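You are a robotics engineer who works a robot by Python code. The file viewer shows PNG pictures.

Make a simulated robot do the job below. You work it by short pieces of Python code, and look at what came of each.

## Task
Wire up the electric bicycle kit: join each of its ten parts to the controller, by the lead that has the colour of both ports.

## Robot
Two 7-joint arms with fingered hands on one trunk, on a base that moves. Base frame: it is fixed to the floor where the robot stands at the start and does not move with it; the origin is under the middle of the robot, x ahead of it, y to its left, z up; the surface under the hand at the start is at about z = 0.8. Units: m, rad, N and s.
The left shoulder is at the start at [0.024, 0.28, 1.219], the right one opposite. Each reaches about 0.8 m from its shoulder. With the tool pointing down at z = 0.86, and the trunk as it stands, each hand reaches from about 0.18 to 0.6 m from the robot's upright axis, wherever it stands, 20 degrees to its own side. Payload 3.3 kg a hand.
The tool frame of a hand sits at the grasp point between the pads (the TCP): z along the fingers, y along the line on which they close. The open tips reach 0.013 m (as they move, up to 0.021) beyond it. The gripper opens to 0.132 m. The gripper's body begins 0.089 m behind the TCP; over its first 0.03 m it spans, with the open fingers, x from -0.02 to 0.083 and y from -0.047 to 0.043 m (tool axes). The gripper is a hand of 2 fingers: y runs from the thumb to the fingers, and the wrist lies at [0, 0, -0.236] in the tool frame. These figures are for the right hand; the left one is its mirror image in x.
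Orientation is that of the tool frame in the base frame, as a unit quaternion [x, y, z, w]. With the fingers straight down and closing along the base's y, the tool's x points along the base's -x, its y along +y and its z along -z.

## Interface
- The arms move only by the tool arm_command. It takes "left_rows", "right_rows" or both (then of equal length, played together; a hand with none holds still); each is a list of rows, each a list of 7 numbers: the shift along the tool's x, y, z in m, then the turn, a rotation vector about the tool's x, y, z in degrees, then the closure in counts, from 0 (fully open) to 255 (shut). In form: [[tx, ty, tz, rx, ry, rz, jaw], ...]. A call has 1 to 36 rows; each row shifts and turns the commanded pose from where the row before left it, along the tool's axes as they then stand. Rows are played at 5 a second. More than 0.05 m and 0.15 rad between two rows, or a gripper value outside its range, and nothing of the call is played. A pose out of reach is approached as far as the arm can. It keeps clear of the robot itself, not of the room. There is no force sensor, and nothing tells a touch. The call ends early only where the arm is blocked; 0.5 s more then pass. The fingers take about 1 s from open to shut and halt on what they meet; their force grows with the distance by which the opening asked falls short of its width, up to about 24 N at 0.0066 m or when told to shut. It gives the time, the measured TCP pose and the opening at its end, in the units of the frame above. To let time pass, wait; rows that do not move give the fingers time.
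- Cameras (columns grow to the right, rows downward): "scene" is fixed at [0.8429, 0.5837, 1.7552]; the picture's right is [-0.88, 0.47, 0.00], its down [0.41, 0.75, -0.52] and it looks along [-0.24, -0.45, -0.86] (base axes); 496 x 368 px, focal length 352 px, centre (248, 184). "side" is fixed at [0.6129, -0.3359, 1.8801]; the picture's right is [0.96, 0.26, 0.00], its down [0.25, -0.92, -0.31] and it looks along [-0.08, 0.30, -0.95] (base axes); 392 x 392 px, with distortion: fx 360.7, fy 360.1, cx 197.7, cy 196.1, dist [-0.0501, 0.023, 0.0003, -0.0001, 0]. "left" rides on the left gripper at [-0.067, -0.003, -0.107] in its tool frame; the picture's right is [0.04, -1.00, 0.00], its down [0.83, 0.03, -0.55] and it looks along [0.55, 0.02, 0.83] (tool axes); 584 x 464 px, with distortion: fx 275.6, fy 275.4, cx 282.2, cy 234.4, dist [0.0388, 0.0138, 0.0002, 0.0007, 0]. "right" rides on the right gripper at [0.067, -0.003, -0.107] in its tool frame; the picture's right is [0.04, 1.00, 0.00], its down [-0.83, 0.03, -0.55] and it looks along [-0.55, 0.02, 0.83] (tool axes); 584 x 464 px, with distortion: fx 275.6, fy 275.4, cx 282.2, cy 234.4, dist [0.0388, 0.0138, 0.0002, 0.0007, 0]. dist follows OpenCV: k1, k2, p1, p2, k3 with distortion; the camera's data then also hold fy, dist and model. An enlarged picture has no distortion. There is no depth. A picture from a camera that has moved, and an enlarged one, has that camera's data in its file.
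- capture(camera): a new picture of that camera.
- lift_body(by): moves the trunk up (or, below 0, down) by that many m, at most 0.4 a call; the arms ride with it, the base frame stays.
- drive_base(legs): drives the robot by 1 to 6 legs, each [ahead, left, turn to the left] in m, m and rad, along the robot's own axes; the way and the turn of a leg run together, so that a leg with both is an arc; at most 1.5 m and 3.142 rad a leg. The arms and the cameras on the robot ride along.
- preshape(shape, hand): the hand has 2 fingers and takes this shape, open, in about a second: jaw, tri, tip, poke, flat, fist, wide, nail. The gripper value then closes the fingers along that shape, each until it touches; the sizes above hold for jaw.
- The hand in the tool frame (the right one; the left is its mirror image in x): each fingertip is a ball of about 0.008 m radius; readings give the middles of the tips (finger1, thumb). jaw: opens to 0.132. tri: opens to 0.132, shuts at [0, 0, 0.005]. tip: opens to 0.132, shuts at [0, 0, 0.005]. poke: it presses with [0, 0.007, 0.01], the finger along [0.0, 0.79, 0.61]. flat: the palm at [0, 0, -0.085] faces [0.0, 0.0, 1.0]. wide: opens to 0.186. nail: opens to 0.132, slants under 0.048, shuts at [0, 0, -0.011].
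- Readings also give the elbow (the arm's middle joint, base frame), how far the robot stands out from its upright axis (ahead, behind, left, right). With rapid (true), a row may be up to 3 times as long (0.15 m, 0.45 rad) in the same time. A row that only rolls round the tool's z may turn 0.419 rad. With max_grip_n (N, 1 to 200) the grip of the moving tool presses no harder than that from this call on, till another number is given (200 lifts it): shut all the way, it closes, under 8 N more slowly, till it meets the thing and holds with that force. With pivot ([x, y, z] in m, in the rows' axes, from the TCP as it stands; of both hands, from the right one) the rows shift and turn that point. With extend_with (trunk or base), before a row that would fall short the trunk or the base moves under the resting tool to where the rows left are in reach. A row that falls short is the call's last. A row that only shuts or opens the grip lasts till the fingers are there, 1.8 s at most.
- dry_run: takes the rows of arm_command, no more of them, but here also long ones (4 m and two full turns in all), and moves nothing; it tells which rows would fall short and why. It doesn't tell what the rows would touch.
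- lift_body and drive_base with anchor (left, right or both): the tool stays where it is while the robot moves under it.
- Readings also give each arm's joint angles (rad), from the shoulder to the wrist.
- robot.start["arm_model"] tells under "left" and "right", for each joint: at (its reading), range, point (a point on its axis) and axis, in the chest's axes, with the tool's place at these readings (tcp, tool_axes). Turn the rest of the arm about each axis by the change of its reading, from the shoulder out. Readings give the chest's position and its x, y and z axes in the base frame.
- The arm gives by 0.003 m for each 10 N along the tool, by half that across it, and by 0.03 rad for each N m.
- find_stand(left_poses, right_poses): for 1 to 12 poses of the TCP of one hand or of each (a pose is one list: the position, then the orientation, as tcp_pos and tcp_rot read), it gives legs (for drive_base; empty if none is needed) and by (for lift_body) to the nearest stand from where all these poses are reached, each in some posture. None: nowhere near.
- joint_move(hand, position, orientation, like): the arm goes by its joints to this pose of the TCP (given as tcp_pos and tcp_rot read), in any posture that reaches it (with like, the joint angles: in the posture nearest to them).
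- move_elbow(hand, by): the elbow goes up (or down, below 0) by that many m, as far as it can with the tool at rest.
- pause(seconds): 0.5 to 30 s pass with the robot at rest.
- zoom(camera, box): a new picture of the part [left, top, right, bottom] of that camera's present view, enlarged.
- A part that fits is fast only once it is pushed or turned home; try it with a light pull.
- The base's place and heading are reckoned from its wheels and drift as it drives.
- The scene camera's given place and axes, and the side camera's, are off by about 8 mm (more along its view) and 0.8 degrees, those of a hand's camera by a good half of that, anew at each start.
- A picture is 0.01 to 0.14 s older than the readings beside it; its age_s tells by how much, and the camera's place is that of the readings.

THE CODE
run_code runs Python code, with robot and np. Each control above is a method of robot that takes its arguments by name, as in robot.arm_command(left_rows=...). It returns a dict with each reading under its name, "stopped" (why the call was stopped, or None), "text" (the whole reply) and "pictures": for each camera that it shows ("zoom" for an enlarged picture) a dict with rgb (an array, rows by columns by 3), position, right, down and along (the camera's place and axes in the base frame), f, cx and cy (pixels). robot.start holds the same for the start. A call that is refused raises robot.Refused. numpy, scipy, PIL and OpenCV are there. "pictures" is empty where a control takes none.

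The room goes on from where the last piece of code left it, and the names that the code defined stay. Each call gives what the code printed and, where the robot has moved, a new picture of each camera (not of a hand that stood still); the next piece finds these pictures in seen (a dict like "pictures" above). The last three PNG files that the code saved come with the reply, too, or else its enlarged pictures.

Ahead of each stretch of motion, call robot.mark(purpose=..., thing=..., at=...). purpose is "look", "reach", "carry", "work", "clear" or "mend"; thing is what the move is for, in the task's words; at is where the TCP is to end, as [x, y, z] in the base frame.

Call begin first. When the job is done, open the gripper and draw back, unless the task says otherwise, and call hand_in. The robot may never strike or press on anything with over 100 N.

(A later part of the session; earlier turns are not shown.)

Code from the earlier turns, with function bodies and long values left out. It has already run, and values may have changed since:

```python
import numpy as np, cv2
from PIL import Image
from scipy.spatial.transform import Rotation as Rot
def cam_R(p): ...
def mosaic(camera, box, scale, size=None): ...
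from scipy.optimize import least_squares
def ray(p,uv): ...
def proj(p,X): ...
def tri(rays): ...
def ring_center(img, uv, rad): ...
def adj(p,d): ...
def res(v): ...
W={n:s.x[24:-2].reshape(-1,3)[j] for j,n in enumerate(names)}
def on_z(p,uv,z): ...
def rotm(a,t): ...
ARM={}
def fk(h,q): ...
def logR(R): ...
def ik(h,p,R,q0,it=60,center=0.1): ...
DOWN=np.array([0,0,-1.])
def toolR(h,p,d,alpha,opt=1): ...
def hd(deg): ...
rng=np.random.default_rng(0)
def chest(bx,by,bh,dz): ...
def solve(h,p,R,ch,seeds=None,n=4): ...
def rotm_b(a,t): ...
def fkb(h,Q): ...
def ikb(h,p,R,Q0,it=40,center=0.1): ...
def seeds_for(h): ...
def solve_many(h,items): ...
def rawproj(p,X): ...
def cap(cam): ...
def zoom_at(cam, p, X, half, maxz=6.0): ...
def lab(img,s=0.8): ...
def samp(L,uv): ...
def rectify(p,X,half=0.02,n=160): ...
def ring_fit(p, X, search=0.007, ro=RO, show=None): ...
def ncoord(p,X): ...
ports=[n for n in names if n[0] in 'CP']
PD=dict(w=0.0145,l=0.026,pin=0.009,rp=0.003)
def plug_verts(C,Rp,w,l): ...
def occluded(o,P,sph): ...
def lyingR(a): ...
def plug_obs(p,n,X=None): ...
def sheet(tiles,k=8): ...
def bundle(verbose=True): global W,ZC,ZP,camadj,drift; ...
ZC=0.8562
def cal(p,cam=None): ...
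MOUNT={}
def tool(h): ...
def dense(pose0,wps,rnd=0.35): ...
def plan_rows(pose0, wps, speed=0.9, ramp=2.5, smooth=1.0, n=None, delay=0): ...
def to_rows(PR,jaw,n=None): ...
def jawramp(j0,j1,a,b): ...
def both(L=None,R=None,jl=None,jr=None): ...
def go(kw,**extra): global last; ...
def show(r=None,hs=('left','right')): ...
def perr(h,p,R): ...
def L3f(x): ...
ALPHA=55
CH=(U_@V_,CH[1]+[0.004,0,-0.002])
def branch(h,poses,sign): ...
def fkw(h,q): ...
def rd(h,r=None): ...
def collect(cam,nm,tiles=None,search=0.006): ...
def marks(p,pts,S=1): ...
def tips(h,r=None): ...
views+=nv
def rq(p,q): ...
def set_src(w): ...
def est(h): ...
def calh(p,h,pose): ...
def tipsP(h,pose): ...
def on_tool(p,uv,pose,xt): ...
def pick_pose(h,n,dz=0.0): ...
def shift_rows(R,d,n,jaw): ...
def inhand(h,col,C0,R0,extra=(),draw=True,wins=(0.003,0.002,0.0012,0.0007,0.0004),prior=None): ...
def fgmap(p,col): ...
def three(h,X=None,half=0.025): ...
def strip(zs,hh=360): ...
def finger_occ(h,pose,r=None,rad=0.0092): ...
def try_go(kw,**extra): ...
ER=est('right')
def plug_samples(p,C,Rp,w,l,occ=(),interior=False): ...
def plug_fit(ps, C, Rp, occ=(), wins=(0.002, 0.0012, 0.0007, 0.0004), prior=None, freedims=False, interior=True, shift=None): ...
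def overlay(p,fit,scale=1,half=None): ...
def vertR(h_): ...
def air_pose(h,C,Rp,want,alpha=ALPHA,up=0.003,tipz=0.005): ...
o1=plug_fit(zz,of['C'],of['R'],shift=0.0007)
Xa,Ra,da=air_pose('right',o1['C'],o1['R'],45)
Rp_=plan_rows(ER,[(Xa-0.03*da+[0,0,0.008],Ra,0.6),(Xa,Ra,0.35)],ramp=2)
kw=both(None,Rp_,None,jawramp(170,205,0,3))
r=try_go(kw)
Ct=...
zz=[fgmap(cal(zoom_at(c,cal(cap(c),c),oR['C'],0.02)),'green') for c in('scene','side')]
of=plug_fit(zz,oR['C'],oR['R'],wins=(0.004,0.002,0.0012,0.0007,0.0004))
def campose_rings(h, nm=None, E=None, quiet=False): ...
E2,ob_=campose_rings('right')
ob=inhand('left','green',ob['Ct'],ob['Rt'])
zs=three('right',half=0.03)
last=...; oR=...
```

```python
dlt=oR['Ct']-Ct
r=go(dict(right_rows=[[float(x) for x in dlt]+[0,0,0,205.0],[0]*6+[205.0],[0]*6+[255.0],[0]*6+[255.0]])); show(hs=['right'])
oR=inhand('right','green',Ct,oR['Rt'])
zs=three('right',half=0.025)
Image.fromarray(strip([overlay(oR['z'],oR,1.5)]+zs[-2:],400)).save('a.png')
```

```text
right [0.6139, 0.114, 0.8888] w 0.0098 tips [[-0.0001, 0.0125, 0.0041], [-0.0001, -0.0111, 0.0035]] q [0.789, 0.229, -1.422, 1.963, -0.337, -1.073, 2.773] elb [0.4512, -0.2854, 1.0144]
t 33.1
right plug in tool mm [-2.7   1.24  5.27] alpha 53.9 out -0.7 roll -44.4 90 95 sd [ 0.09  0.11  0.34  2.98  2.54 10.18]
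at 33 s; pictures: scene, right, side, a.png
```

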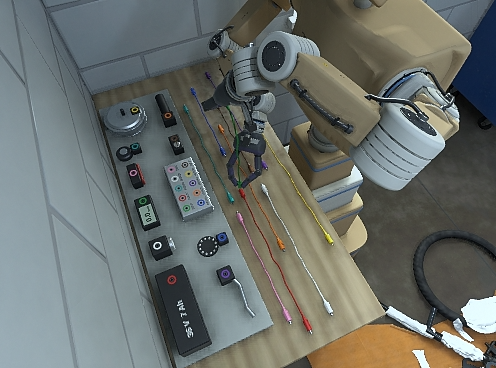

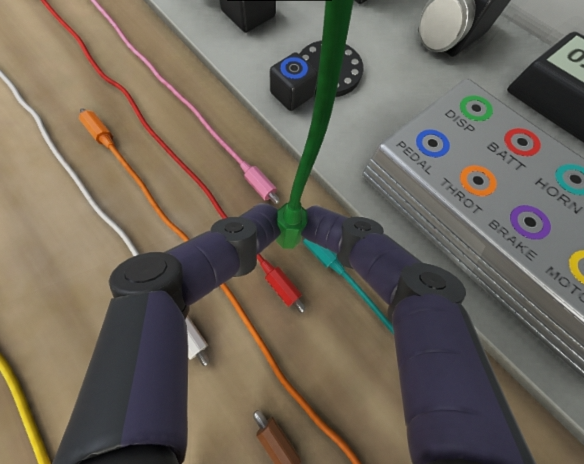

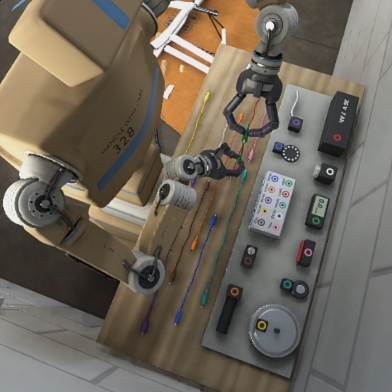

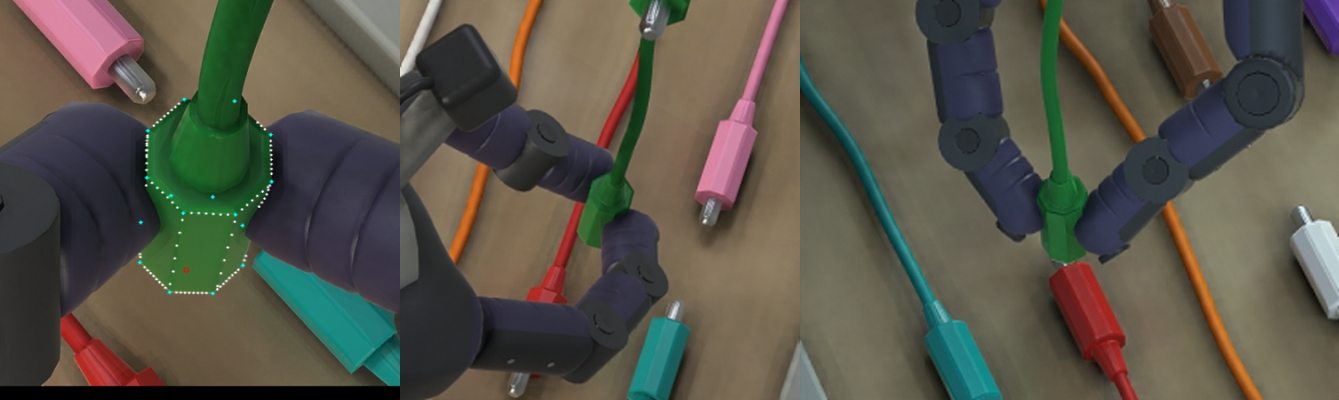

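```python
def ins_pose(o,port,heading,height):
    a=o['Rt'][:,2]; e2=np.array([0,0,1.])-a[2]*a; e2/=np.linalg.norm(e2)
    R=np.array([DOWN,hd(heading),np.cross(DOWN,hd(heading))]).T@np.array([a,e2,np.cross(a,e2)])
    return np.array(port)+[0,0,height+PD['pin']+PD['l']/2]-R@o['Ct'],R
def hand_spheres(h,shape,half=0.013):
    c=1 if h=='right' else -1; S=[]
    if shape=='nail': F=[[(half,-0.011),(half+0.0215,-0.02),(half*0.6+0.048,-0.047),(0.03,-0.093)],[(-half,-0.011),(-half-0.0235,-0.02),(-half*0.6-0.052,-0.045),(-0.033,-0.093)]]
    else: F=[[(half,0.005),(half+0.0145,-0.0135),(half*0.6+0.034,-0.046),(0.03,-0.093)],[(-half,0.005),(-half-0.012,-0.018),(-half*0.6-0.039,-0.046),(-0.033,-0.093)]]
    for f in F:
        f=np.array(f)
        for k,(r0,r1) in enumerate(((0.008,0.0095),(0.0095,0.012),(0.012,0.012))):
            for s in np.linspace(0,1,5): y,z=f[k]*(1-s)+f[k+1]*s; S.append((0,y,z,r0+(r1-r0)*s))
    S+=[(0,y,z,0.024) for y in(-0.024,0,0.024) for z in(-0.11,-0.135)]+[(0,0,-0.16,0.037),(0,0,-0.185,0.037),(0,0,-0.236,0.055),(0.072*c,-0.003,-0.115,0.019),(0.04*c,0,-0.125,0.013),(-0.028*c,0,-0.11,0.013)]
    return np.array(S)
def hs_world(h,x,R,half=0.013,shape=None):
    S=hand_spheres(h,shape or last[h+'_shape'],half); return x+S[:,:3]@R.T,S[:,3]
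TY=rotm([0,0,1],-0.084)
def box_at(X,lo,hi,top): 
    c=TY.T@np.array(X); return (np.array([c[0]+lo[0],c[1]+lo[1],0.7]),np.array([c[0]+hi[0],c[1]+hi[1],top]))
BOX={'ctrl':box_at(W['C_purple'],(-0.027,-0.095),(0.066,0.095),ZC),'batt':box_at(W['P_red'],(-0.04,-0.035),(0.04,0.175),W['P_red'][2]),'head':box_at(W['P_white'],(-0.045,-0.025),(0.022,0.025),W['P_white'][2]),
'disp':box_at(W['P_green'],(-0.026,-0.02),(0.026,0.085),W['P_green'][2]),'tail':box_at(W['P_pink'],(-0.03,-0.036),(0.016,0.036),W['P_pink'][2]),'horn':box_at(W['P_teal'],(-0.016,-0.03),(0.065,0.02),W['P_teal'][2]),
'motor':box_at(W['P_yellow'],(-0.03,-0.07),(0.11,0.07),0.853),'mport':box_at(W['P_yellow'],(-0.016,-0.016),(0.016,0.016),W['P_yellow'][2]),'axle':box_at([0.822,-0.327,0],(-0.007,-0.007),(0.007,0.007),0.885),
'throt':box_at(W['P_orange'],(-0.02,-0.12),(0.02,0.02),W['P_orange'][2]),'lock':box_at(W['P_brown'],(-0.018,-0.018),(0.018,0.048),W['P_brown'][2]),'key':box_at([0.7145,-0.133,0],(-0.003,-0.009),(0.003,0.009),0.868),
'pedal':box_at(W['P_blue'],(-0.016,-0.05),(0.07,0.016),W['P_blue'][2]),'brake':box_at(W['P_purple'],(-0.03,-0.02),(0.02,0.135),W['P_purple'][2]),'table':box_at([0.66,0.03,0],(-0.27,-0.55),(0.3,0.55),0.7999)}
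DONE=[]
def clear_static(h,x,R,half=0.013,shape=None,skip=()):
    P,r=hs_world(h,x,R,half,shape); Pl=P@TY; out={}
    for n,(lo,hi) in BOX.items(): out[n]=(np.linalg.norm(Pl-np.clip(Pl,lo,hi),axis=1)-r).min()
    for n in DONE:
        if n in skip: continue
        dr=np.linalg.norm(P[:,:2]-W[n][:2],axis=1); dz=P[:,2]-W[n][2]
        out[n]=min((np.hypot(np.maximum(dr-0.0065,0),np.maximum(dz-0.026,0))-r).min(),(np.hypot(np.maximum(dr-0.004,0),np.maximum(dz-0.037,0))-r).min())
    out['wall']=(0.945+0.084*P[:,1]-P[:,0]-r).min()
    k=min(out,key=out.get); return out[k],k
def check(Lp,Rp,oL=None,oR=None,hl=0.013,hr=0.013):
    n=max(len(Lp[0]),len(Rp[0])); hh=[];ls=[];rs=[];ds=[]
    for i in range(n):
        a=(Lp[0][min(i,len(Lp[0])-1)],Lp[1][min(i,len(Lp[0])-1)]); b=(Rp[0][min(i,len(Rp[0])-1)],Rp[1][min(i,len(Rp[0])-1)])
        P,r=hs_world('left',*a,hl); Q,s=hs_world('right',*b,hr)
        hh.append((np.linalg.norm(P[:,None]-Q[None],axis=2)-r[:,None]-s[None]).min()); ls.append(clear_static('left',*a,hl)); rs.append(clear_static('right',*b,hr))
        if oL: ds.append(np.linalg.norm(a[0]+a[1]@(oL['Ct']-0.023*oL['Rt'][:,2])-b[0]-b[1]@(oR['Ct']-0.023*oR['Rt'][:,2])))
    f=lambda L:(round(min(L)[0]*1000),min(L)[1],L.index(min(L)))
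    print('rows',n-1,'hands gap',round(min(hh)*1000),int(np.argmin(hh)),'L',f(ls),'R',f(rs),'span',np.round(np.array(ds)[::2],2) if ds else '')
def mid(Ra,Rb,s): return Ra@Rot.from_rotvec(s*logR(Ra.T@Rb)).as_matrix()
oL=inhand('left','green',ob['Ct'],ob['Rt']); EL=oL['E']; ER=oR['E']
XL,RL=ins_pose(oL,W['C_green'],-25,0.02); XR,RR=ins_pose(oR,W['P_green'],27,0.02)
Rp_=plan_rows(ER,[(np.array([0.66,0.08,0.935]),mid(ER[1],RR,0.3),0.6),(XR+[-0.04,-0.01,0.03],RR,0.6),(XR,RR,0.4)],ramp=3)
Lp=plan_rows(EL,[(np.array([0.68,0.11,1.12]),mid(EL[1],RL,0.4)),(XL+[-0.01,0.035,0.10],mid(EL[1],RL,0.92)),(XL,RL,0.5)],ramp=3)
check(Lp,Rp_,oL,oR); kw=both(Lp,Rp_,255,255); print(robot.dry_run(**kw)['text'])
Image.fromarray(overlay(oL['z'],oL,1)).save('a.png')
```

```text
left plug in tool mm [ 1.98 -0.58 -0.21] alpha 69.6 out 0.5 roll -1.3 67 68 sd [ 0.04  0.19  0.27  4.37  3.37 13.71]
rows 25 hands gap 63 25 L (40, 'ctrl', 25) R (37, 'disp', 16) span [0.25 0.24 0.2  0.2  0.22 0.23 0.24 0.25 0.23 0.21 0.18 0.15 0.14]
every row is in reach
left fingertips at the last pose, as now bent (base frame): [[0.776, 0.11, 0.902], [0.766, 0.089, 0.902]]
right fingertips at the last pose, as now bent (base frame): [[0.886, -0.006, 0.886], [0.876, 0.014, 0.885]]
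at 33 s; pictures: scene, side, a.png
```

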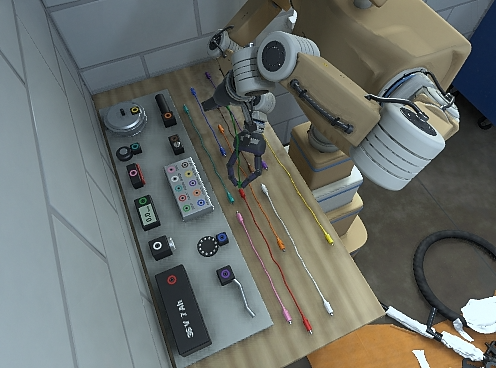

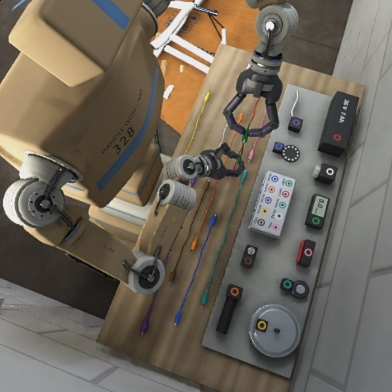

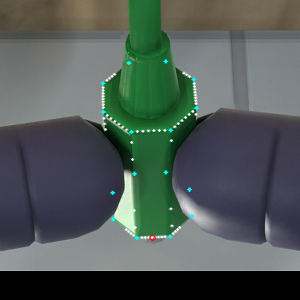

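```python
Lp=plan_rows(EL,[(np.array([0.68,0.10,1.09]),mid(EL[1],RL,0.4)),(XL+[-0.005,0.025,0.09],mid(EL[1],RL,0.92)),(XL,RL,0.5)],ramp=3)
Rp_=plan_rows(ER,[(np.array([0.66,0.07,0.925]),mid(ER[1],RR,0.3),0.6),(XR+[-0.04,-0.01,0.03],RR,0.6),(XR,RR,0.4)],ramp=3,n=len(Lp[0])-1)
check(Lp,Rp_,oL,oR); kw=both(Lp,Rp_,255,255)
robot.mark(purpose='carry',thing='green lead',at=L3f(XL))
r=try_go(kw)
if r:
    show()
    zl=three('left',half=0.035); zr=three('right',half=0.035)
    Image.fromarray(np.vstack([strip([zl[0],zr[0]],500)])).save('a.png')
    Image.fromarray(strip(zl[1:]+zr[1:],300)).save('b.png')
```

```text
rows 24 hands gap 56 12 L (40, 'ctrl', 24) R (37, 'disp', 24) span [0.25 0.24 0.21 0.19 0.17 0.16 0.16 0.16 0.16 0.16 0.15 0.14 0.14]
left [0.7811, 0.0951, 0.8969] w 0.0033 tips [[-0.0006, 0.01, -0.0101], [0.0, -0.0109, -0.0108]] q [1.494, 0.244, -2.58, 1.768, 0.745, -1.101, -3.016] elb [0.5891, 0.3615, 1.1704]
right [0.8777, 0.0017, 0.8882] w 0.0098 tips [[-0.0001, 0.0125, 0.0041], [-0.0006, -0.0097, 0.0043]] q [0.876, 0.03, -0.833, 1.035, -0.382, -0.634, 2.323] elb [0.4846, -0.2348, 1.0464]
t 38.8
at 39 s; pictures: scene, right, left, side, a.png, b.png
```

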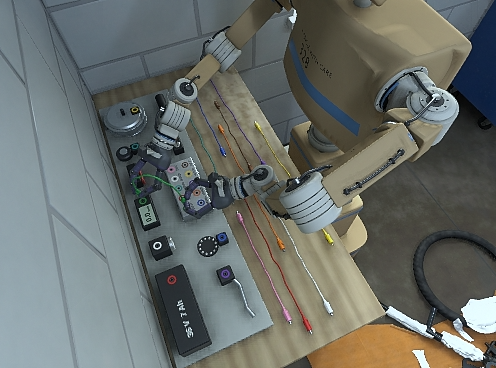

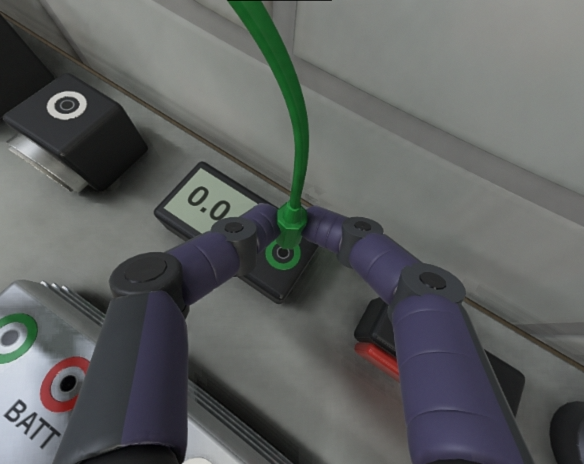

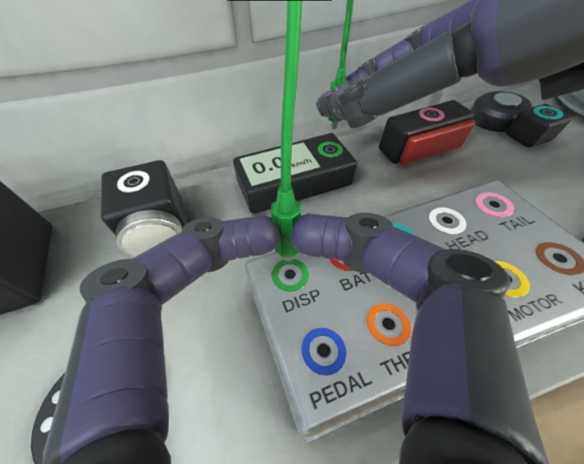

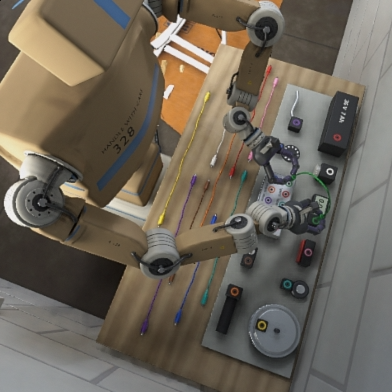

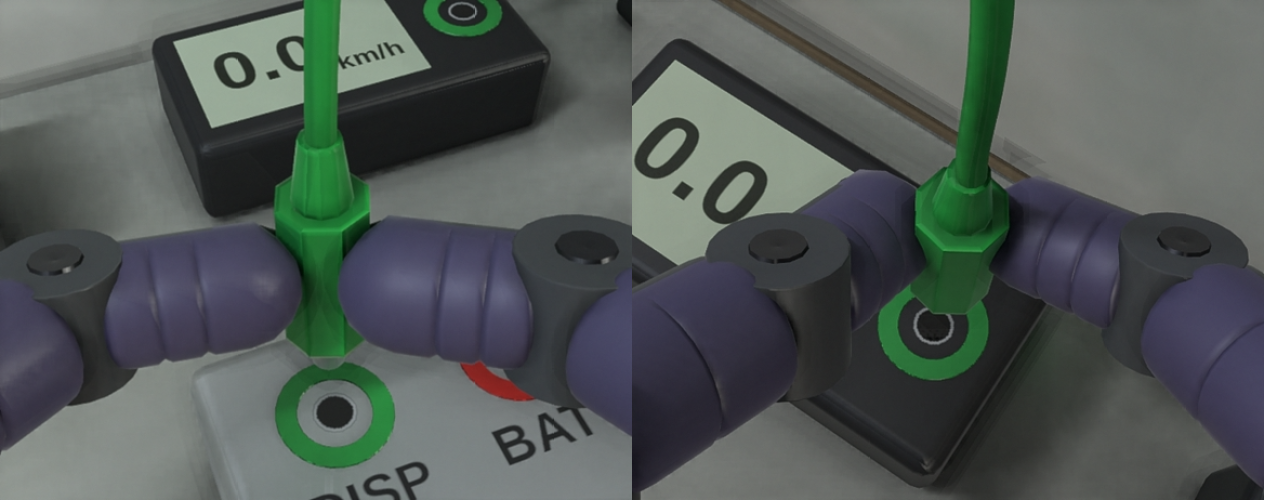

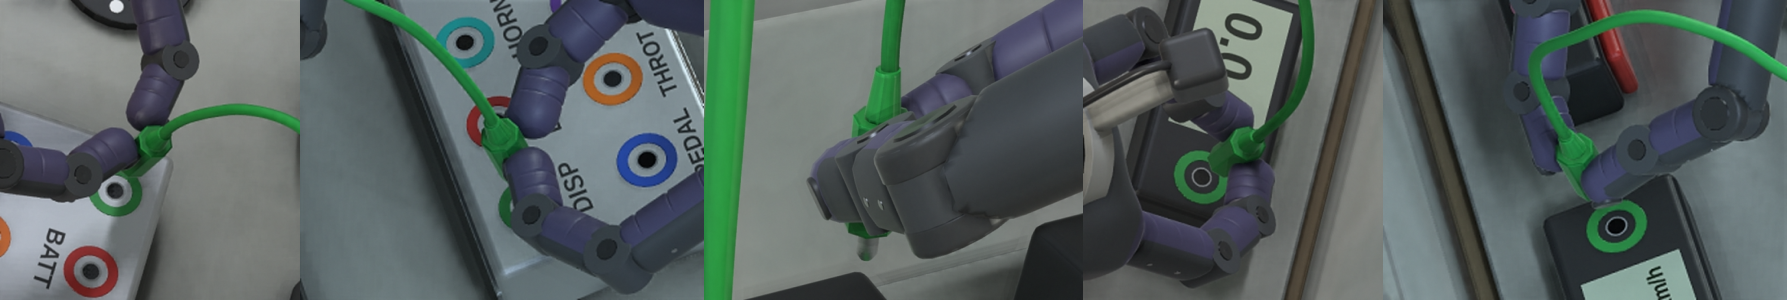

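```python
def hover_meas(h,col,o0,port,wins=(0.003,0.002,0.0012,0.0007,0.0004),prior=None):
    E=est(h); p=calh(cap(h),h,E); X0=E[0]+E[1]@o0['Ct']
    zr=calh(zoom_at(h,p,W[port],0.02),h,E); q=ring_fit(zr,W[port],0.005)
    cpos=np.array(p['position']); Pm=None
    if q:
        Pm=cpos+(q['X']-cpos)/q['s']
        print(port,'ring n',q['n'],'rms',round(q['rms'],3),'s',round(q['s'],4),'vs map',np.round((Pm-W[port])*1000,2))
    z=fgmap(calh(zoom_at(h,p,X0,0.022),h,E),col)
    o=plug_fit([z],X0,E[1]@o0['Rt'],occ=finger_occ(h,E),wins=wins,prior=prior)
    o['Ct']=E[1].T@(o['C']-E[0]); o['Rt']=E[1].T@o['R']; o['E']=E; o['z']=z; o['port']=Pm; o['ring']=q
    a=o['Rt'][:,2]; sg=1 if h=='right' else -1; tip=o['C']+o['R'][:,2]*(PD['l']/2+PD['pin']); o['tip']=tip
    print(h,'in tool',np.round(o['Ct']*1000,2),'alpha',round(np.degrees(np.arctan2(-sg*a[0],a[2])),1),'out',round(np.degrees(a[1]),1),'fit',o['inl'],o['n'],'sd',np.round(o['sd']*1000,2),'tilt',np.round(np.degrees(o['R'][:2,2]),1),'tip-port',None if Pm is None else np.round((tip-Pm)*1000,2))
    im=overlay(z,o,1.5,0.026); o['im']=im
    return o
oL=hover_meas('left','green',oL,'C_green'); oR=hover_meas('right','green',oR,'P_green')
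Image.fromarray(np.hstack([oL['im'],oR['im']])).save('a.png')
for h in('left','right'):
    v=collect(h,ports); E=est(h); v['pos']=E[0]+E[1]@MOUNT[h][1]; v['R']=E[1]@MOUNT[h][0]; views.append(v); print(h,list(v['obs']))
print(last['text'])
```

```text
C_green ring n 155 rms 0.024 s 1.0025 vs map [ 0.14 -0.59  0.35]
left in tool [ 2.39 -1.12 -0.52] alpha 74.8 out -0.6 fit 65 68 sd [ 0.04  0.22  0.29  5.46  3.57 15.01] tilt [-5.2  1.3] tip-port [-1.01  1.31 19.38]
P_green ring n 161 rms 0.022 s 1.0072 vs map [ 0.16 -1.59  1.16]
right in tool [-2.75  1.2   5.39] alpha 54.9 out -0.6 fit 85 91 sd [ 0.08  0.11  0.34  3.04  2.56 10.88] tilt [-0.9 -0.6] tip-port [-0.26 -1.29 19.27]
left ['C_blue', 'C_orange', 'C_brown', 'C_green', 'C_white', 'C_pink', 'P_white', 'P_green', 'P_pink', 'P_teal']
right ['P_white', 'P_green']
t: 38.8
left_tcp_pos: [0.7811, 0.0951, 0.8969]
left_tcp_rot: [0.172, 0.804, -0.124, 0.556]
left_width: 0.0033
left_shape: nail
left_fingertips: [[-0.0006, 0.01, -0.0101], [0.0, -0.0109, -0.0108]]
left_joint angles: [1.494, 0.244, -2.58, 1.768, 0.745, -1.101, -3.016]
left_elbow: [0.5891, 0.3615, 1.1704]
right_tcp_pos: [0.8777, 0.0017, 0.8882]
right_tcp_rot: [0.866, 0.214, 0.441, -0.101]
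right_width: 0.0098
right_shape: jaw
right_fingertips: [[-0.0001, 0.0125, 0.0041], [-0.0006, -0.0097, 0.0043]]
right_joint angles: [0.876, 0.03, -0.833, 1.035, -0.382, -0.634, 2.323]
right_elbow: [0.4846, -0.2348, 1.0464]
left joints allow a turn about the tool's z of: [0.0, -6.283]
right joints allow a turn about the tool's z of: [1.222, -6.283]
trunk travel left (down, up): [-0.5, 0.261]
robot x, y, heading: [0.2522, 0.0534, -0.09]
stands out: [0.652, 0.302, 0.403, 0.345]
chest position: [0.2621, 0.0541, 1.2196]
chest axes: [[0.9958, -0.0888, -0.0235], [0.0888, 0.9961, -0.0004], [0.0235, -0.0017, 0.9997]]
at 39 s; pictures: a.png
```

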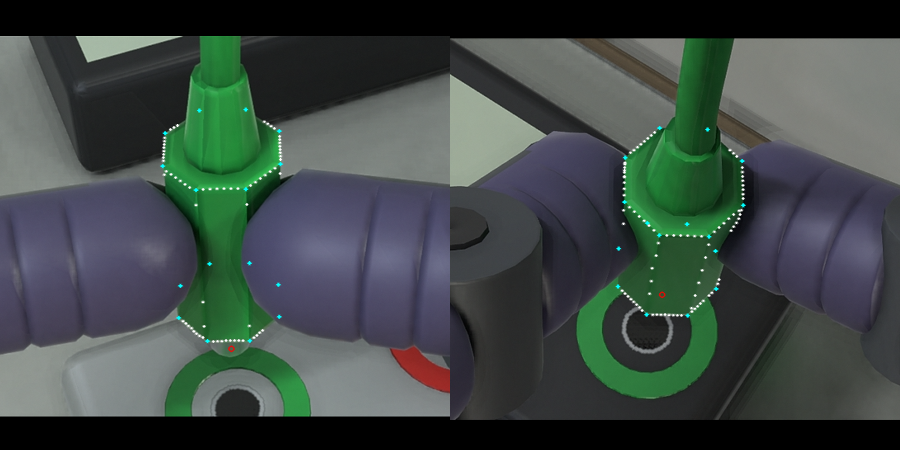

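```python
XL,RL=ins_pose(oL,oL['port'],-16,0.003); XR,RR=ins_pose(oR,oR['port'],27,0.003)
Lp=plan_rows(oL['E'],[(XL+[0,0,0.006],RL,0.5),(XL,RL,0.15)],ramp=1.5); Rp_=plan_rows(oR['E'],[(XR,RR,0.2)],ramp=1.5,n=len(Lp[0])-1)
check(Lp,Rp_); r=try_go(both(Lp,Rp_,255,255))
if r:
    show()
    oL=hover_meas('left','green',oL,'C_green'); oR=hover_meas('right','green',oR,'P_green')
    Image.fromarray(np.hstack([oL['im'],oR['im']])).save('a.png')
```

```text
rows 5 hands gap 59 4 L (23, 'ctrl', 5) R (21, 'disp', 5) span 
NOT RUN left hand would fall short: row 2 (row 2: joint 3, 7 at its end (1 is at the shoulder); short by 0.004 m and 0.07 rad; another posture of the arm reaches the last pose; with extend_with the robot looks for a place from which the rows are in reach)
left
at 39 s; pictures: scene, side
```

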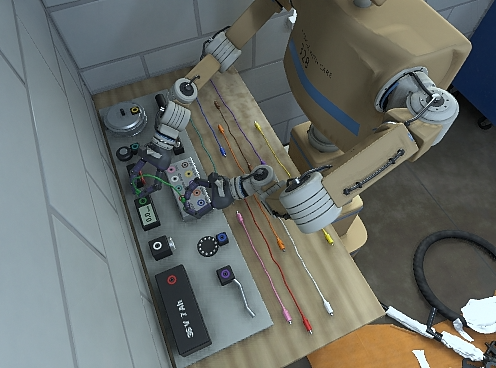

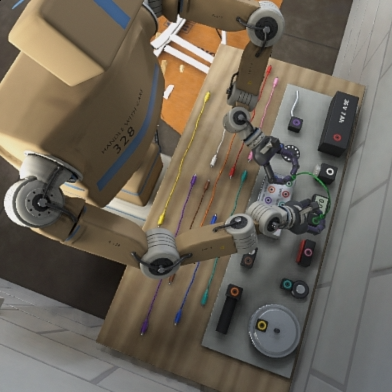

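```python
def manifold(h,X,R,n=300):
    lo,hi=ARM[h]['rng'].T; Q0=lo+(hi-lo)*rng.random((n,7))
    Q,e,mg,P=ikb(h,np.tile(CH[0].T@(X-CH[1]),(n,1)),np.tile(CH[0].T@R,(n,1,1)),Q0,it=60,center=0.0)
    ok=e<0.001; El=P[:,3]@CH[0].T+CH[1]; return Q[ok],mg[ok],El[ok]
for hh in(-25,-15,-5,5,15):
    X_,R_=ins_pose(oL,oL['port'],hh,-0.01); Q,mg,El=manifold('left',X_,R_); s=Q[:,6]<0
    print(hh,s.sum())
    if s.any():
        i=np.where(s)[0][np.argsort(El[s,2])]
        for k in i[np.linspace(0,len(i)-1,4).astype(int)]: print('   ',np.round(Q[k],2),round(mg[k],2),np.round(El[k],2))
for hh in(-25,-20,-10,-5,0,5):
    X_,R_=ins_pose(oL,oL['port'],hh,0.003); X2,_=ins_pose(oL,oL['port'],hh,-0.013)
    Lp=plan_rows(oL['E'],[(X_+[0,0,0.006],R_,0.5),(X2,R_,0.15)],ramp=1.5); print(hh,robot.dry_run(**both(Lp,None,255))['text'].split('left fingertips')[0][:150])
```

```text
-25 0
-15 0
-5 72
    [ 1.28  0.02 -2.51  1.5   0.77 -1.51 -2.98] 0.02 [0.57 0.3  1.11]
    [ 1.28  0.02 -2.51  1.5   0.77 -1.51 -2.98] 0.02 [0.57 0.3  1.11]
    [ 1.34 -0.14 -2.29  1.42 -1.12 -1.45 -1.31] 0.26 [0.57 0.25 1.13]
    [ 1.39 -0.36 -2.55  1.34 -1.36 -1.23 -0.85] 0.02 [0.55 0.19 1.14]
5 70
    [ 1.18 -0.02 -2.33  1.38  0.65 -1.63 -2.98] 0.02 [0.56 0.28 1.08]
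    [ 1.19 -0.02 -2.32  1.39  0.59 -1.63 -2.93] 0.07 [0.56 0.28 1.09]
    [ 1.19 -0.2  -2.05  1.17 -1.36 -1.52 -1.28] 0.1 [0.55 0.23 1.1 ]
    [ 1.21 -0.26 -2.14  1.13 -1.45 -1.43 -1.13] 0.02 [0.55 0.21 1.1 ]
15 67
    [ 1.09 -0.1  -2.18  1.22  0.55 -1.71 -2.98] 0.02 [0.54 0.26 1.07]
    [ 1.07 -0.13 -1.83  1.16 -0.8  -1.71 -1.95] 0.28 [0.54 0.25 1.07]
    [ 1.11 -0.32 -1.92  0.88 -1.38 -1.54 -1.34] 0.08 [0.53 0.2  1.08]
    [ 1.13 -0.38 -2.04  0.82 -1.45 -1.42 -1.21] 0.02 [0.52 0.18 1.09]
-25 left hand would fall short: row 2, 3 (row 2: joint 3, 7 at its end (1 is at the shoulder); short by 0.005 m and 0.052 rad; another posture of the arm 
-20 left hand would fall short: row 2, 3 (row 2: joint 3, 7 at its end (1 is at the shoulder); short by 0.004 m and 0.052 rad; another posture of the arm 
-10 left hand would fall short: row 3 (row 3: joint 3, 7 at its end (1 is at the shoulder); short by 0.003 m and 0.07 rad; another posture of the arm reac
-5 every row is in reach

0 every row is in reach

5 every row is in reach
at 39 s; pictures: scene, side
```

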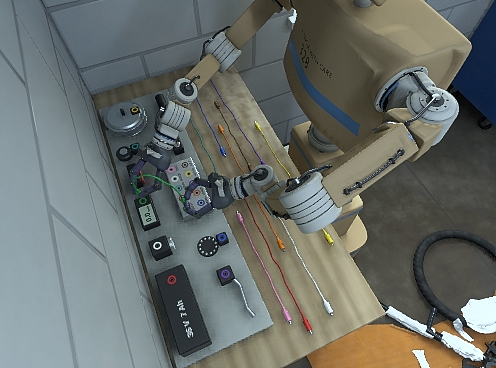

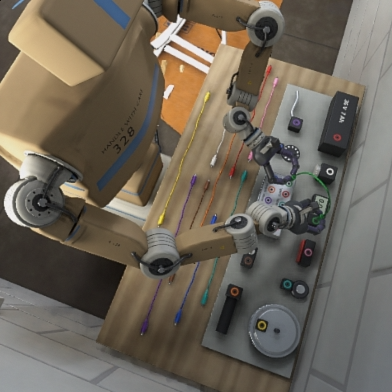

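```python
XL,RL=ins_pose(oL,oL['port'],-1,0.003); XR,RR=ins_pose(oR,oR['port'],29,0.003)
Lp=plan_rows(oL['E'],[(XL+[0,0,0.008],RL,0.7),(XL,RL,0.15)],ramp=1.5); Rp_=plan_rows(oR['E'],[(XR,RR,0.2)],ramp=1.5,n=len(Lp[0])-1)
check(Lp,Rp_); r=try_go(both(Lp,Rp_,255,255))
if r:
    show()
    oL=hover_meas('left','green',oL,'C_green'); oR=hover_meas('right','green',oR,'P_green')
    Image.fromarray(np.hstack([oL['im'],oR['im']])).save('a.png')
```

```text
rows 8 hands gap 49 6 L (23, 'ctrl', 8) R (21, 'disp', 8) span 
left [0.7811, 0.0953, 0.8825] w 0.0035 tips [[-0.0006, 0.01, -0.0101], [0.0, -0.0109, -0.0108]] q [1.321, 0.037, -2.396, 1.564, 0.445, -1.597, -2.752] elb [0.5752, 0.2968, 1.118]
right [0.8771, 0.0033, 0.8725] w 0.0098 tips [[-0.0001, 0.0125, 0.0041], [-0.0006, -0.0097, 0.0043]] q [0.866, 0.031, -0.841, 0.993, -0.37, -0.562, 2.29] elb [0.4837, -0.2377, 1.0383]
t 41.3
C_green ring n 176 rms 0.045 s 1.01 vs map [ 1.42 -0.74  1.18]
left in tool [ 2.56 -1.05 -0.18] alpha 75.2 out 0.1 fit 59 67 sd [ 0.05  0.23  0.26  5.11  3.68 15.58] tilt [0.  0.6] tip-port [0.76 0.94 3.25]
P_green ring n 36 rms 0.029 s 1.0326 vs map [-0.7  -0.43  4.57]
right in tool [-2.71  1.18  5.33] alpha 55.0 out -0.6 fit 83 88 sd [ 0.08  0.12  0.34  3.11  2.56 11.85] tilt [-0.4 -0.3] tip-port [-0.03 -0.84 -0.31]
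at 41 s; pictures: scene, right, left, side, a.png
```

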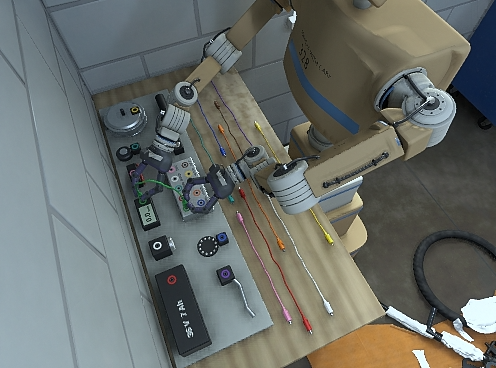

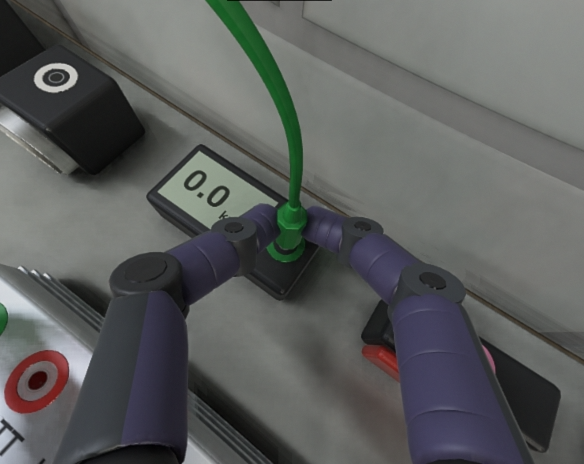

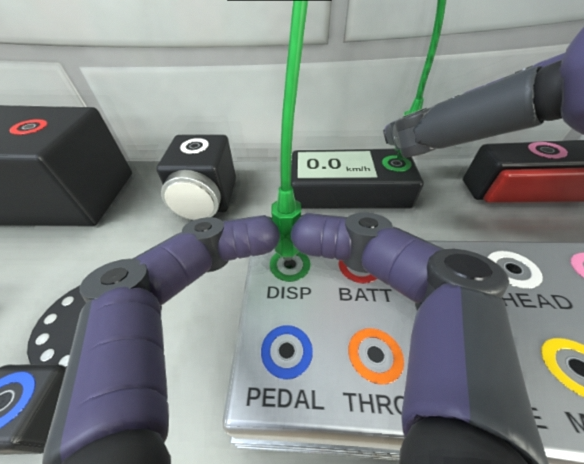

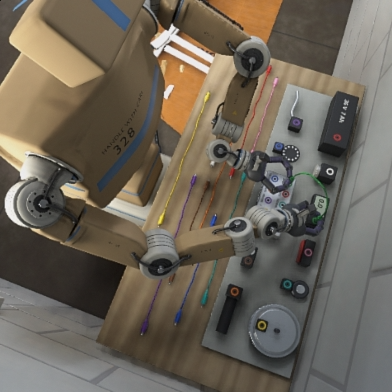

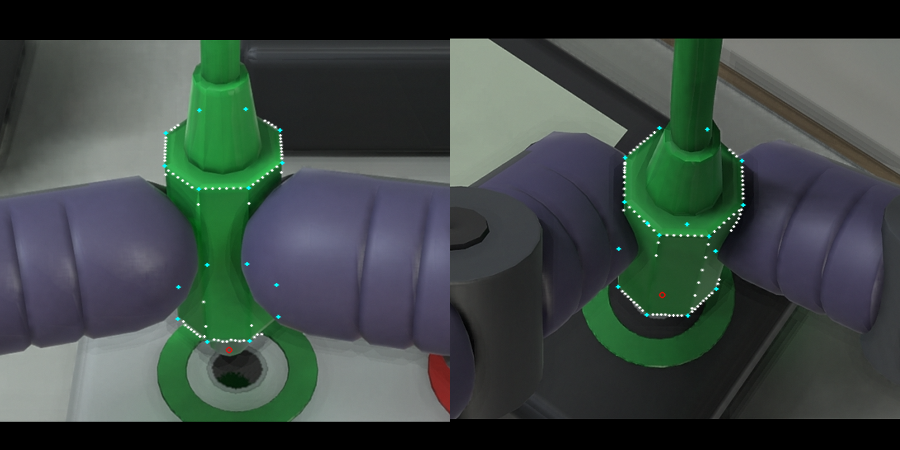

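```python
bundle(False)
E2L,obl=campose_rings('left',[p for p in ports if p!='C_green']); E2R,obr=campose_rings('right',[p for p in ports if p!='P_green'])
oL=hover_meas('left','green',oL,'C_green'); oR=hover_meas('right','green',oR,'P_green')
tipt=lambda o:o['Ct']+o['Rt'][:,2]*(PD['l']/2+PD['pin'])
tL=E2L[0]+E2L[1]@tipt(oL); tR=E2R[0]+E2R[1]@tipt(oR)
print((tL-W['C_green'])*1000,(tR-W['P_green'])*1000)
pl=calh(cap('left'),'left',E2L); z1=calh(zoom_at('left',pl,W['P_green']+[0,0,0.005],0.01,12),'left',E2L)
z2=calh(zoom_at('left',pl,W['C_green']+[0,0,0.003],0.01,12),'left',E2L)
z3=cal(zoom_at('scene',cal(cap('scene'),'scene'),W['P_green']+[0,0,0.005],0.01,16)); z4=cal(zoom_at('side',cal(cap('side'),'side'),W['C_green']+[0,0,0.005],0.01,16))
mk=lambda z,t,n:marks(z,[(t+[0,0,0.0025],0.0025),(W[n],0.0002)])
Image.fromarray(strip([mk(z1,tR,'P_green'),mk(z3,tR,'P_green'),mk(z2,tL,'C_green'),mk(z4,tL,'C_green')],360)).save('a.png')
```

```text
rings 7 shift [-1.51 -0.04 -0.49 -0.65  0.42 -0.1 ] rms 0.39
rings 2 shift [-0.12 -0.99 -0.31  0.09 -0.38  0.83] rms 0.05
C_green ring n 175 rms 0.049 s 1.0103 vs map [0.98 0.04 1.2 ]
left in tool [ 2.68 -0.76 -0.42] alpha 75.0 out 0.2 fit 58 67 sd [ 0.05  0.23  0.26  5.02  3.7  14.99] tilt [0.2 0.6] tip-port [0.82 0.96 3.2 ]
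P_green ring n 39 rms 0.081 s 0.9614 vs map [ 1.97  1.24 -5.81]
right in tool [-2.76  0.73  5.18] alpha 54.9 out -0.6 fit 84 88 sd [ 0.08  0.12  0.34  3.1   2.53 11.71] tilt [-0.3 -0.2] tip-port [-3.23 -1.51 10.32]
[0.282 0.951 3.913] [-1.374 -1.248  4.197]
at 41 s; pictures: a.png
```

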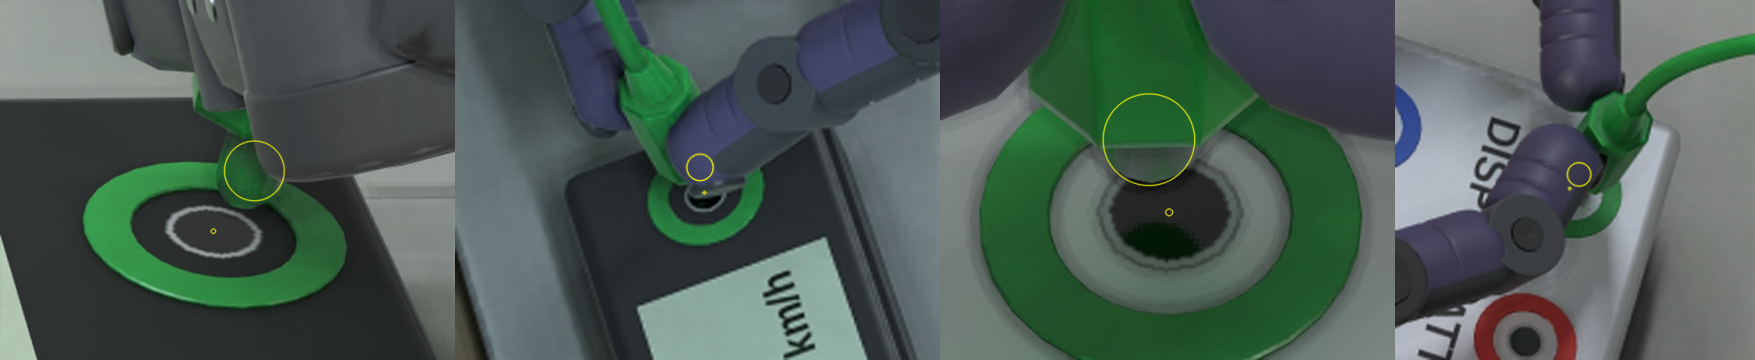

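```python
def push_rows(R,lat,depth,jaw=255,step=0.0035):
    n=int(np.ceil(depth/step)); return shift_rows(R,[lat[0],lat[1],-0.0005],1,jaw)+shift_rows(R,[0,0,-(depth-0.0005)],n,jaw)+[[0]*6+[float(jaw)]]
robot.mark(purpose='work',thing='green lead',at=L3f(oL['E'][0]-[0,0,0.014]))
z0=[last['left_tcp_pos'],last['right_tcp_pos']]
r=go(dict(left_rows=push_rows(RL,(-0.0003,-0.00095),0.0165),right_rows=push_rows(RR,(0.0009,0.0008),0.0165))); show()
print((np.array([last['left_tcp_pos'],last['right_tcp_pos']])-z0)*1000)
oL2=hover_meas('left','green',oL,'C_green'); oR2=hover_meas('right','green',oR,'P_green')
E2L,obl=campose_rings('left',[p for p in ports if p!='C_green']); E2R,obr=campose_rings('right',[p for p in ports if p!='P_green'])
print((E2L[0]+E2L[1]@tipt(oL2)-W['C_green'])*1000,(E2R[0]+E2R[1]@tipt(oR2)-W['P_green'])*1000)
pl=calh(cap('left'),'left',E2L); z1=calh(zoom_at('left',pl,W['P_green']+[0,0,0.005],0.01,8),'left',E2L)
Image.fromarray(strip([oL2['im'],oR2['im'],z1],450)).save('a.png')
```

```text
left [0.7796, 0.0949, 0.8664] w 0.0035 tips [[-0.0006, 0.01, -0.0101], [0.0, -0.0109, -0.0108]] q [1.293, 0.026, -2.36, 1.515, 0.216, -1.574, -2.56] elb [0.5717, 0.2931, 1.111]
right [0.8798, 0.0052, 0.8605] w 0.01 tips [[-0.0001, 0.0125, 0.0041], [-0.0001, -0.0101, 0.0032]] q [0.866, 0.009, -0.85, 0.922, -0.335, -0.504, 2.258] elb [0.4864, -0.2278, 1.0387]
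t 43.0
[[ -1.5  -0.4 -16.1]
 [  2.7   1.9 -12. ]]
left in tool [-4.37 -0.73 -0.61] alpha 69.3 out 0.6 fit 55 56 sd [ 0.08  0.39  0.23 18.74  6.5  15.15] tilt [5.9 1. ] tip-port None
P_green ring n 59 rms 0.067 s 0.9795 vs map [ 1.73  1.64 -2.79]
right in tool [-2.17  0.7   4.4 ] alpha 58.6 out -1.0 fit 91 95 sd [ 0.08  0.12  0.33  3.2   2.59 10.52] tilt [-3.2 -1.4] tip-port [-1.41 -0.61 -2.61]
rings 5 shift [-0.63 -0.75 -0.9  -0.3   1.03 -1.41] rms 0.17
rings 1 shift [-0.23 -0.24 -0.53 -0.3   0.03  0.13] rms 0.03
[ 3.066 -0.092 -4.985] [ 0.088  0.779 -5.939]
at 43 s; pictures: scene, right, left, side, a.png
```

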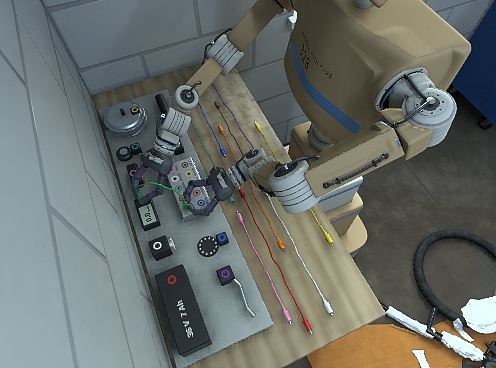

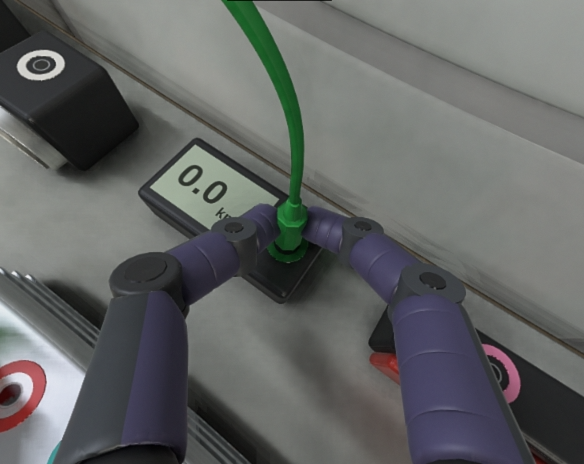

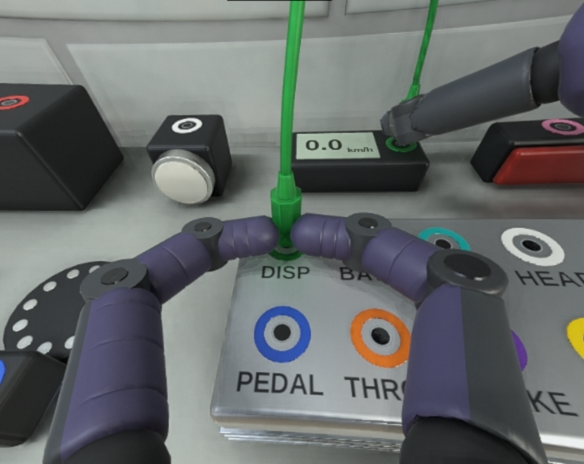

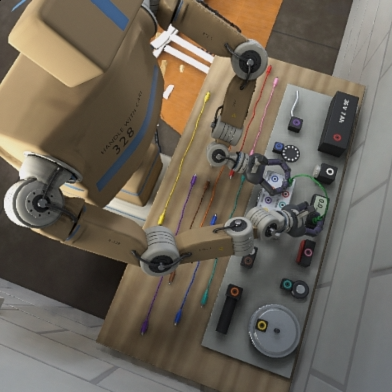

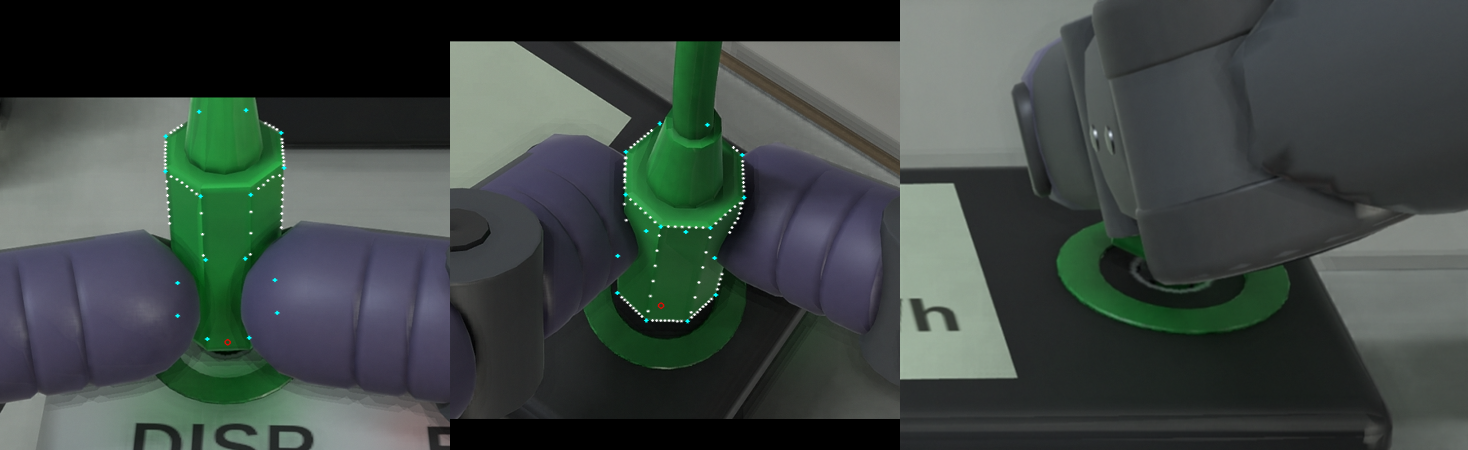

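```python
z0=np.array(last['right_tcp_pos'])
d=-0.0035*hd(29)+[0,0,-0.005]
r=go(dict(right_rows=shift_rows(RR,d,3,255)+[[0]*6+[255.0]])); show(hs=['right']); print((last['right_tcp_pos']-z0)*1000,d*1000)
oR2=hover_meas('right','green',oR2,'P_green')
E2R,obr=campose_rings('right',[p for p in ports if p!='P_green']); print((E2R[0]+E2R[1]@tipt(oR2)-W['P_green'])*1000)
g=dict(oL2); g['Rt']=oL['Rt']; g['Ct']=oL['Ct']-0.007*oL['Rt'][:,2]
oL2=hover_meas('left','green',g,'C_green',wins=(0.0015,0.001,0.0007,0.0004)); E2L,obl=campose_rings('left',[p for p in ports if p!='C_green']); print((E2L[0]+E2L[1]@tipt(oL2)-W['C_green'])*1000)
pl=calh(cap('left'),'left',E2L); z1=calh(zoom_at('left',pl,W['P_green']+[0,0,0.005],0.01,8),'left',E2L)
Image.fromarray(strip([oL2['im'],oR2['im'],z1],450)).save('a.png')
```

```text
right [0.8769, 0.0045, 0.8589] w 0.01 tips [[-0.0001, 0.0125, 0.0041], [-0.0001, -0.0101, 0.0032]] q [0.852, 0.016, -0.852, 0.937, -0.325, -0.504, 2.253] elb [0.4801, -0.2319, 1.0337]
t 44.3
[-2.9 -0.7 -1.6] [-3.061 -1.697 -5.   ]
P_green ring n 80 rms 0.082 s 0.9889 vs map [ 0.74  1.81 -1.46]
right in tool [-1.99  0.78  4.82] alpha 52.6 out -0.5 fit 85 89 sd [ 0.09  0.13  0.32  2.94  2.49 10.9 ] tilt [2.4 1.2] tip-port [-0.87 -0.31 -7.14]
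rings 1 shift [ 0.29 -0.68 -1.1  -0.48  0.05 -0.22] rms 0.04
[ 0.162  0.804 -9.702]
left in tool [-4.17 -0.8  -1.66] alpha 75.3 out 0.5 fit 67 70 sd [ 0.08  0.22  0.22  5.14  6.32 14.13] tilt [-0.1  1. ] tip-port None
rings 4 shift [-0.46 -0.35 -1.55  0.4   1.33 -0.6 ] rms 0.18
[-0.372 -0.115 -5.083]
at 44 s; pictures: scene, right, side, a.png
```

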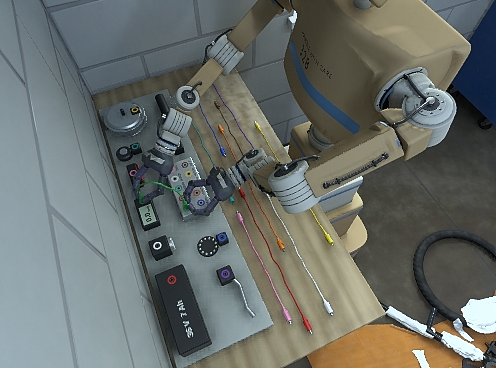

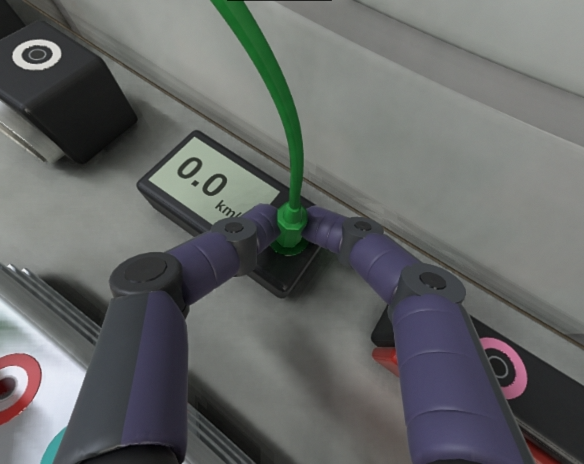

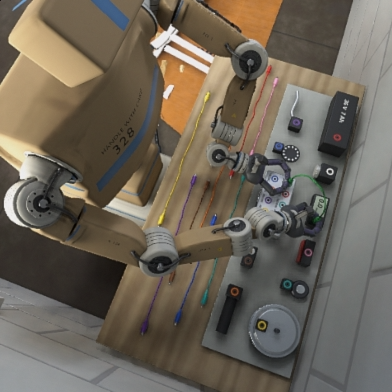

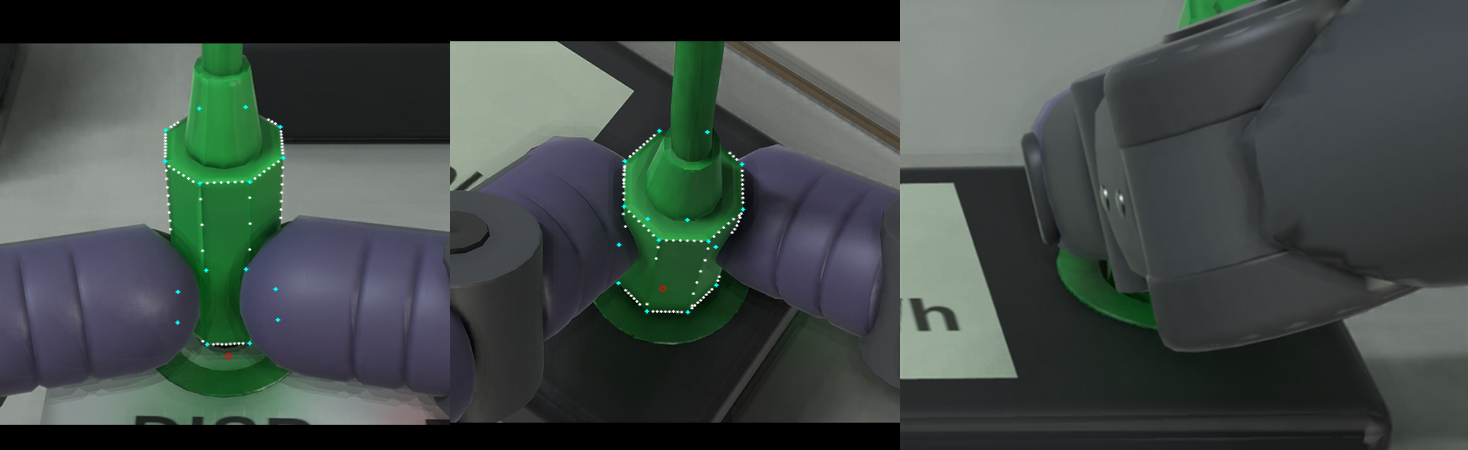

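```python
r=go(dict(left_rows=[[0]*6+[255.0]]*3),max_grip_n=200); show(hs=['left']); print(r['text'].split('left_tcp_pos')[0])
oL3=hover_meas('left','green',oL2,'C_green',wins=(0.0015,0.001,0.0007,0.0004))
Image.fromarray(strip([oL2['im'],oL3['im']],450)).save('a.png')
```

```text
left [0.7793, 0.0943, 0.8674] w 0.0028 tips [[0.0, 0.0105, -0.0111], [0.0, -0.0109, -0.0108]] q [1.293, 0.026, -2.36, 1.517, 0.216, -1.574, -2.56] elb [0.5717, 0.2931, 1.111]
t 45.0
t: 45.0

left in tool [-4.15 -0.79 -1.63] alpha 75.3 out 0.4 fit 65 70 sd [ 0.08  0.22  0.22  5.1   6.28 14.29] tilt [-0.1  0.9] tip-port None
at 45 s; pictures: scene, side, a.png
```

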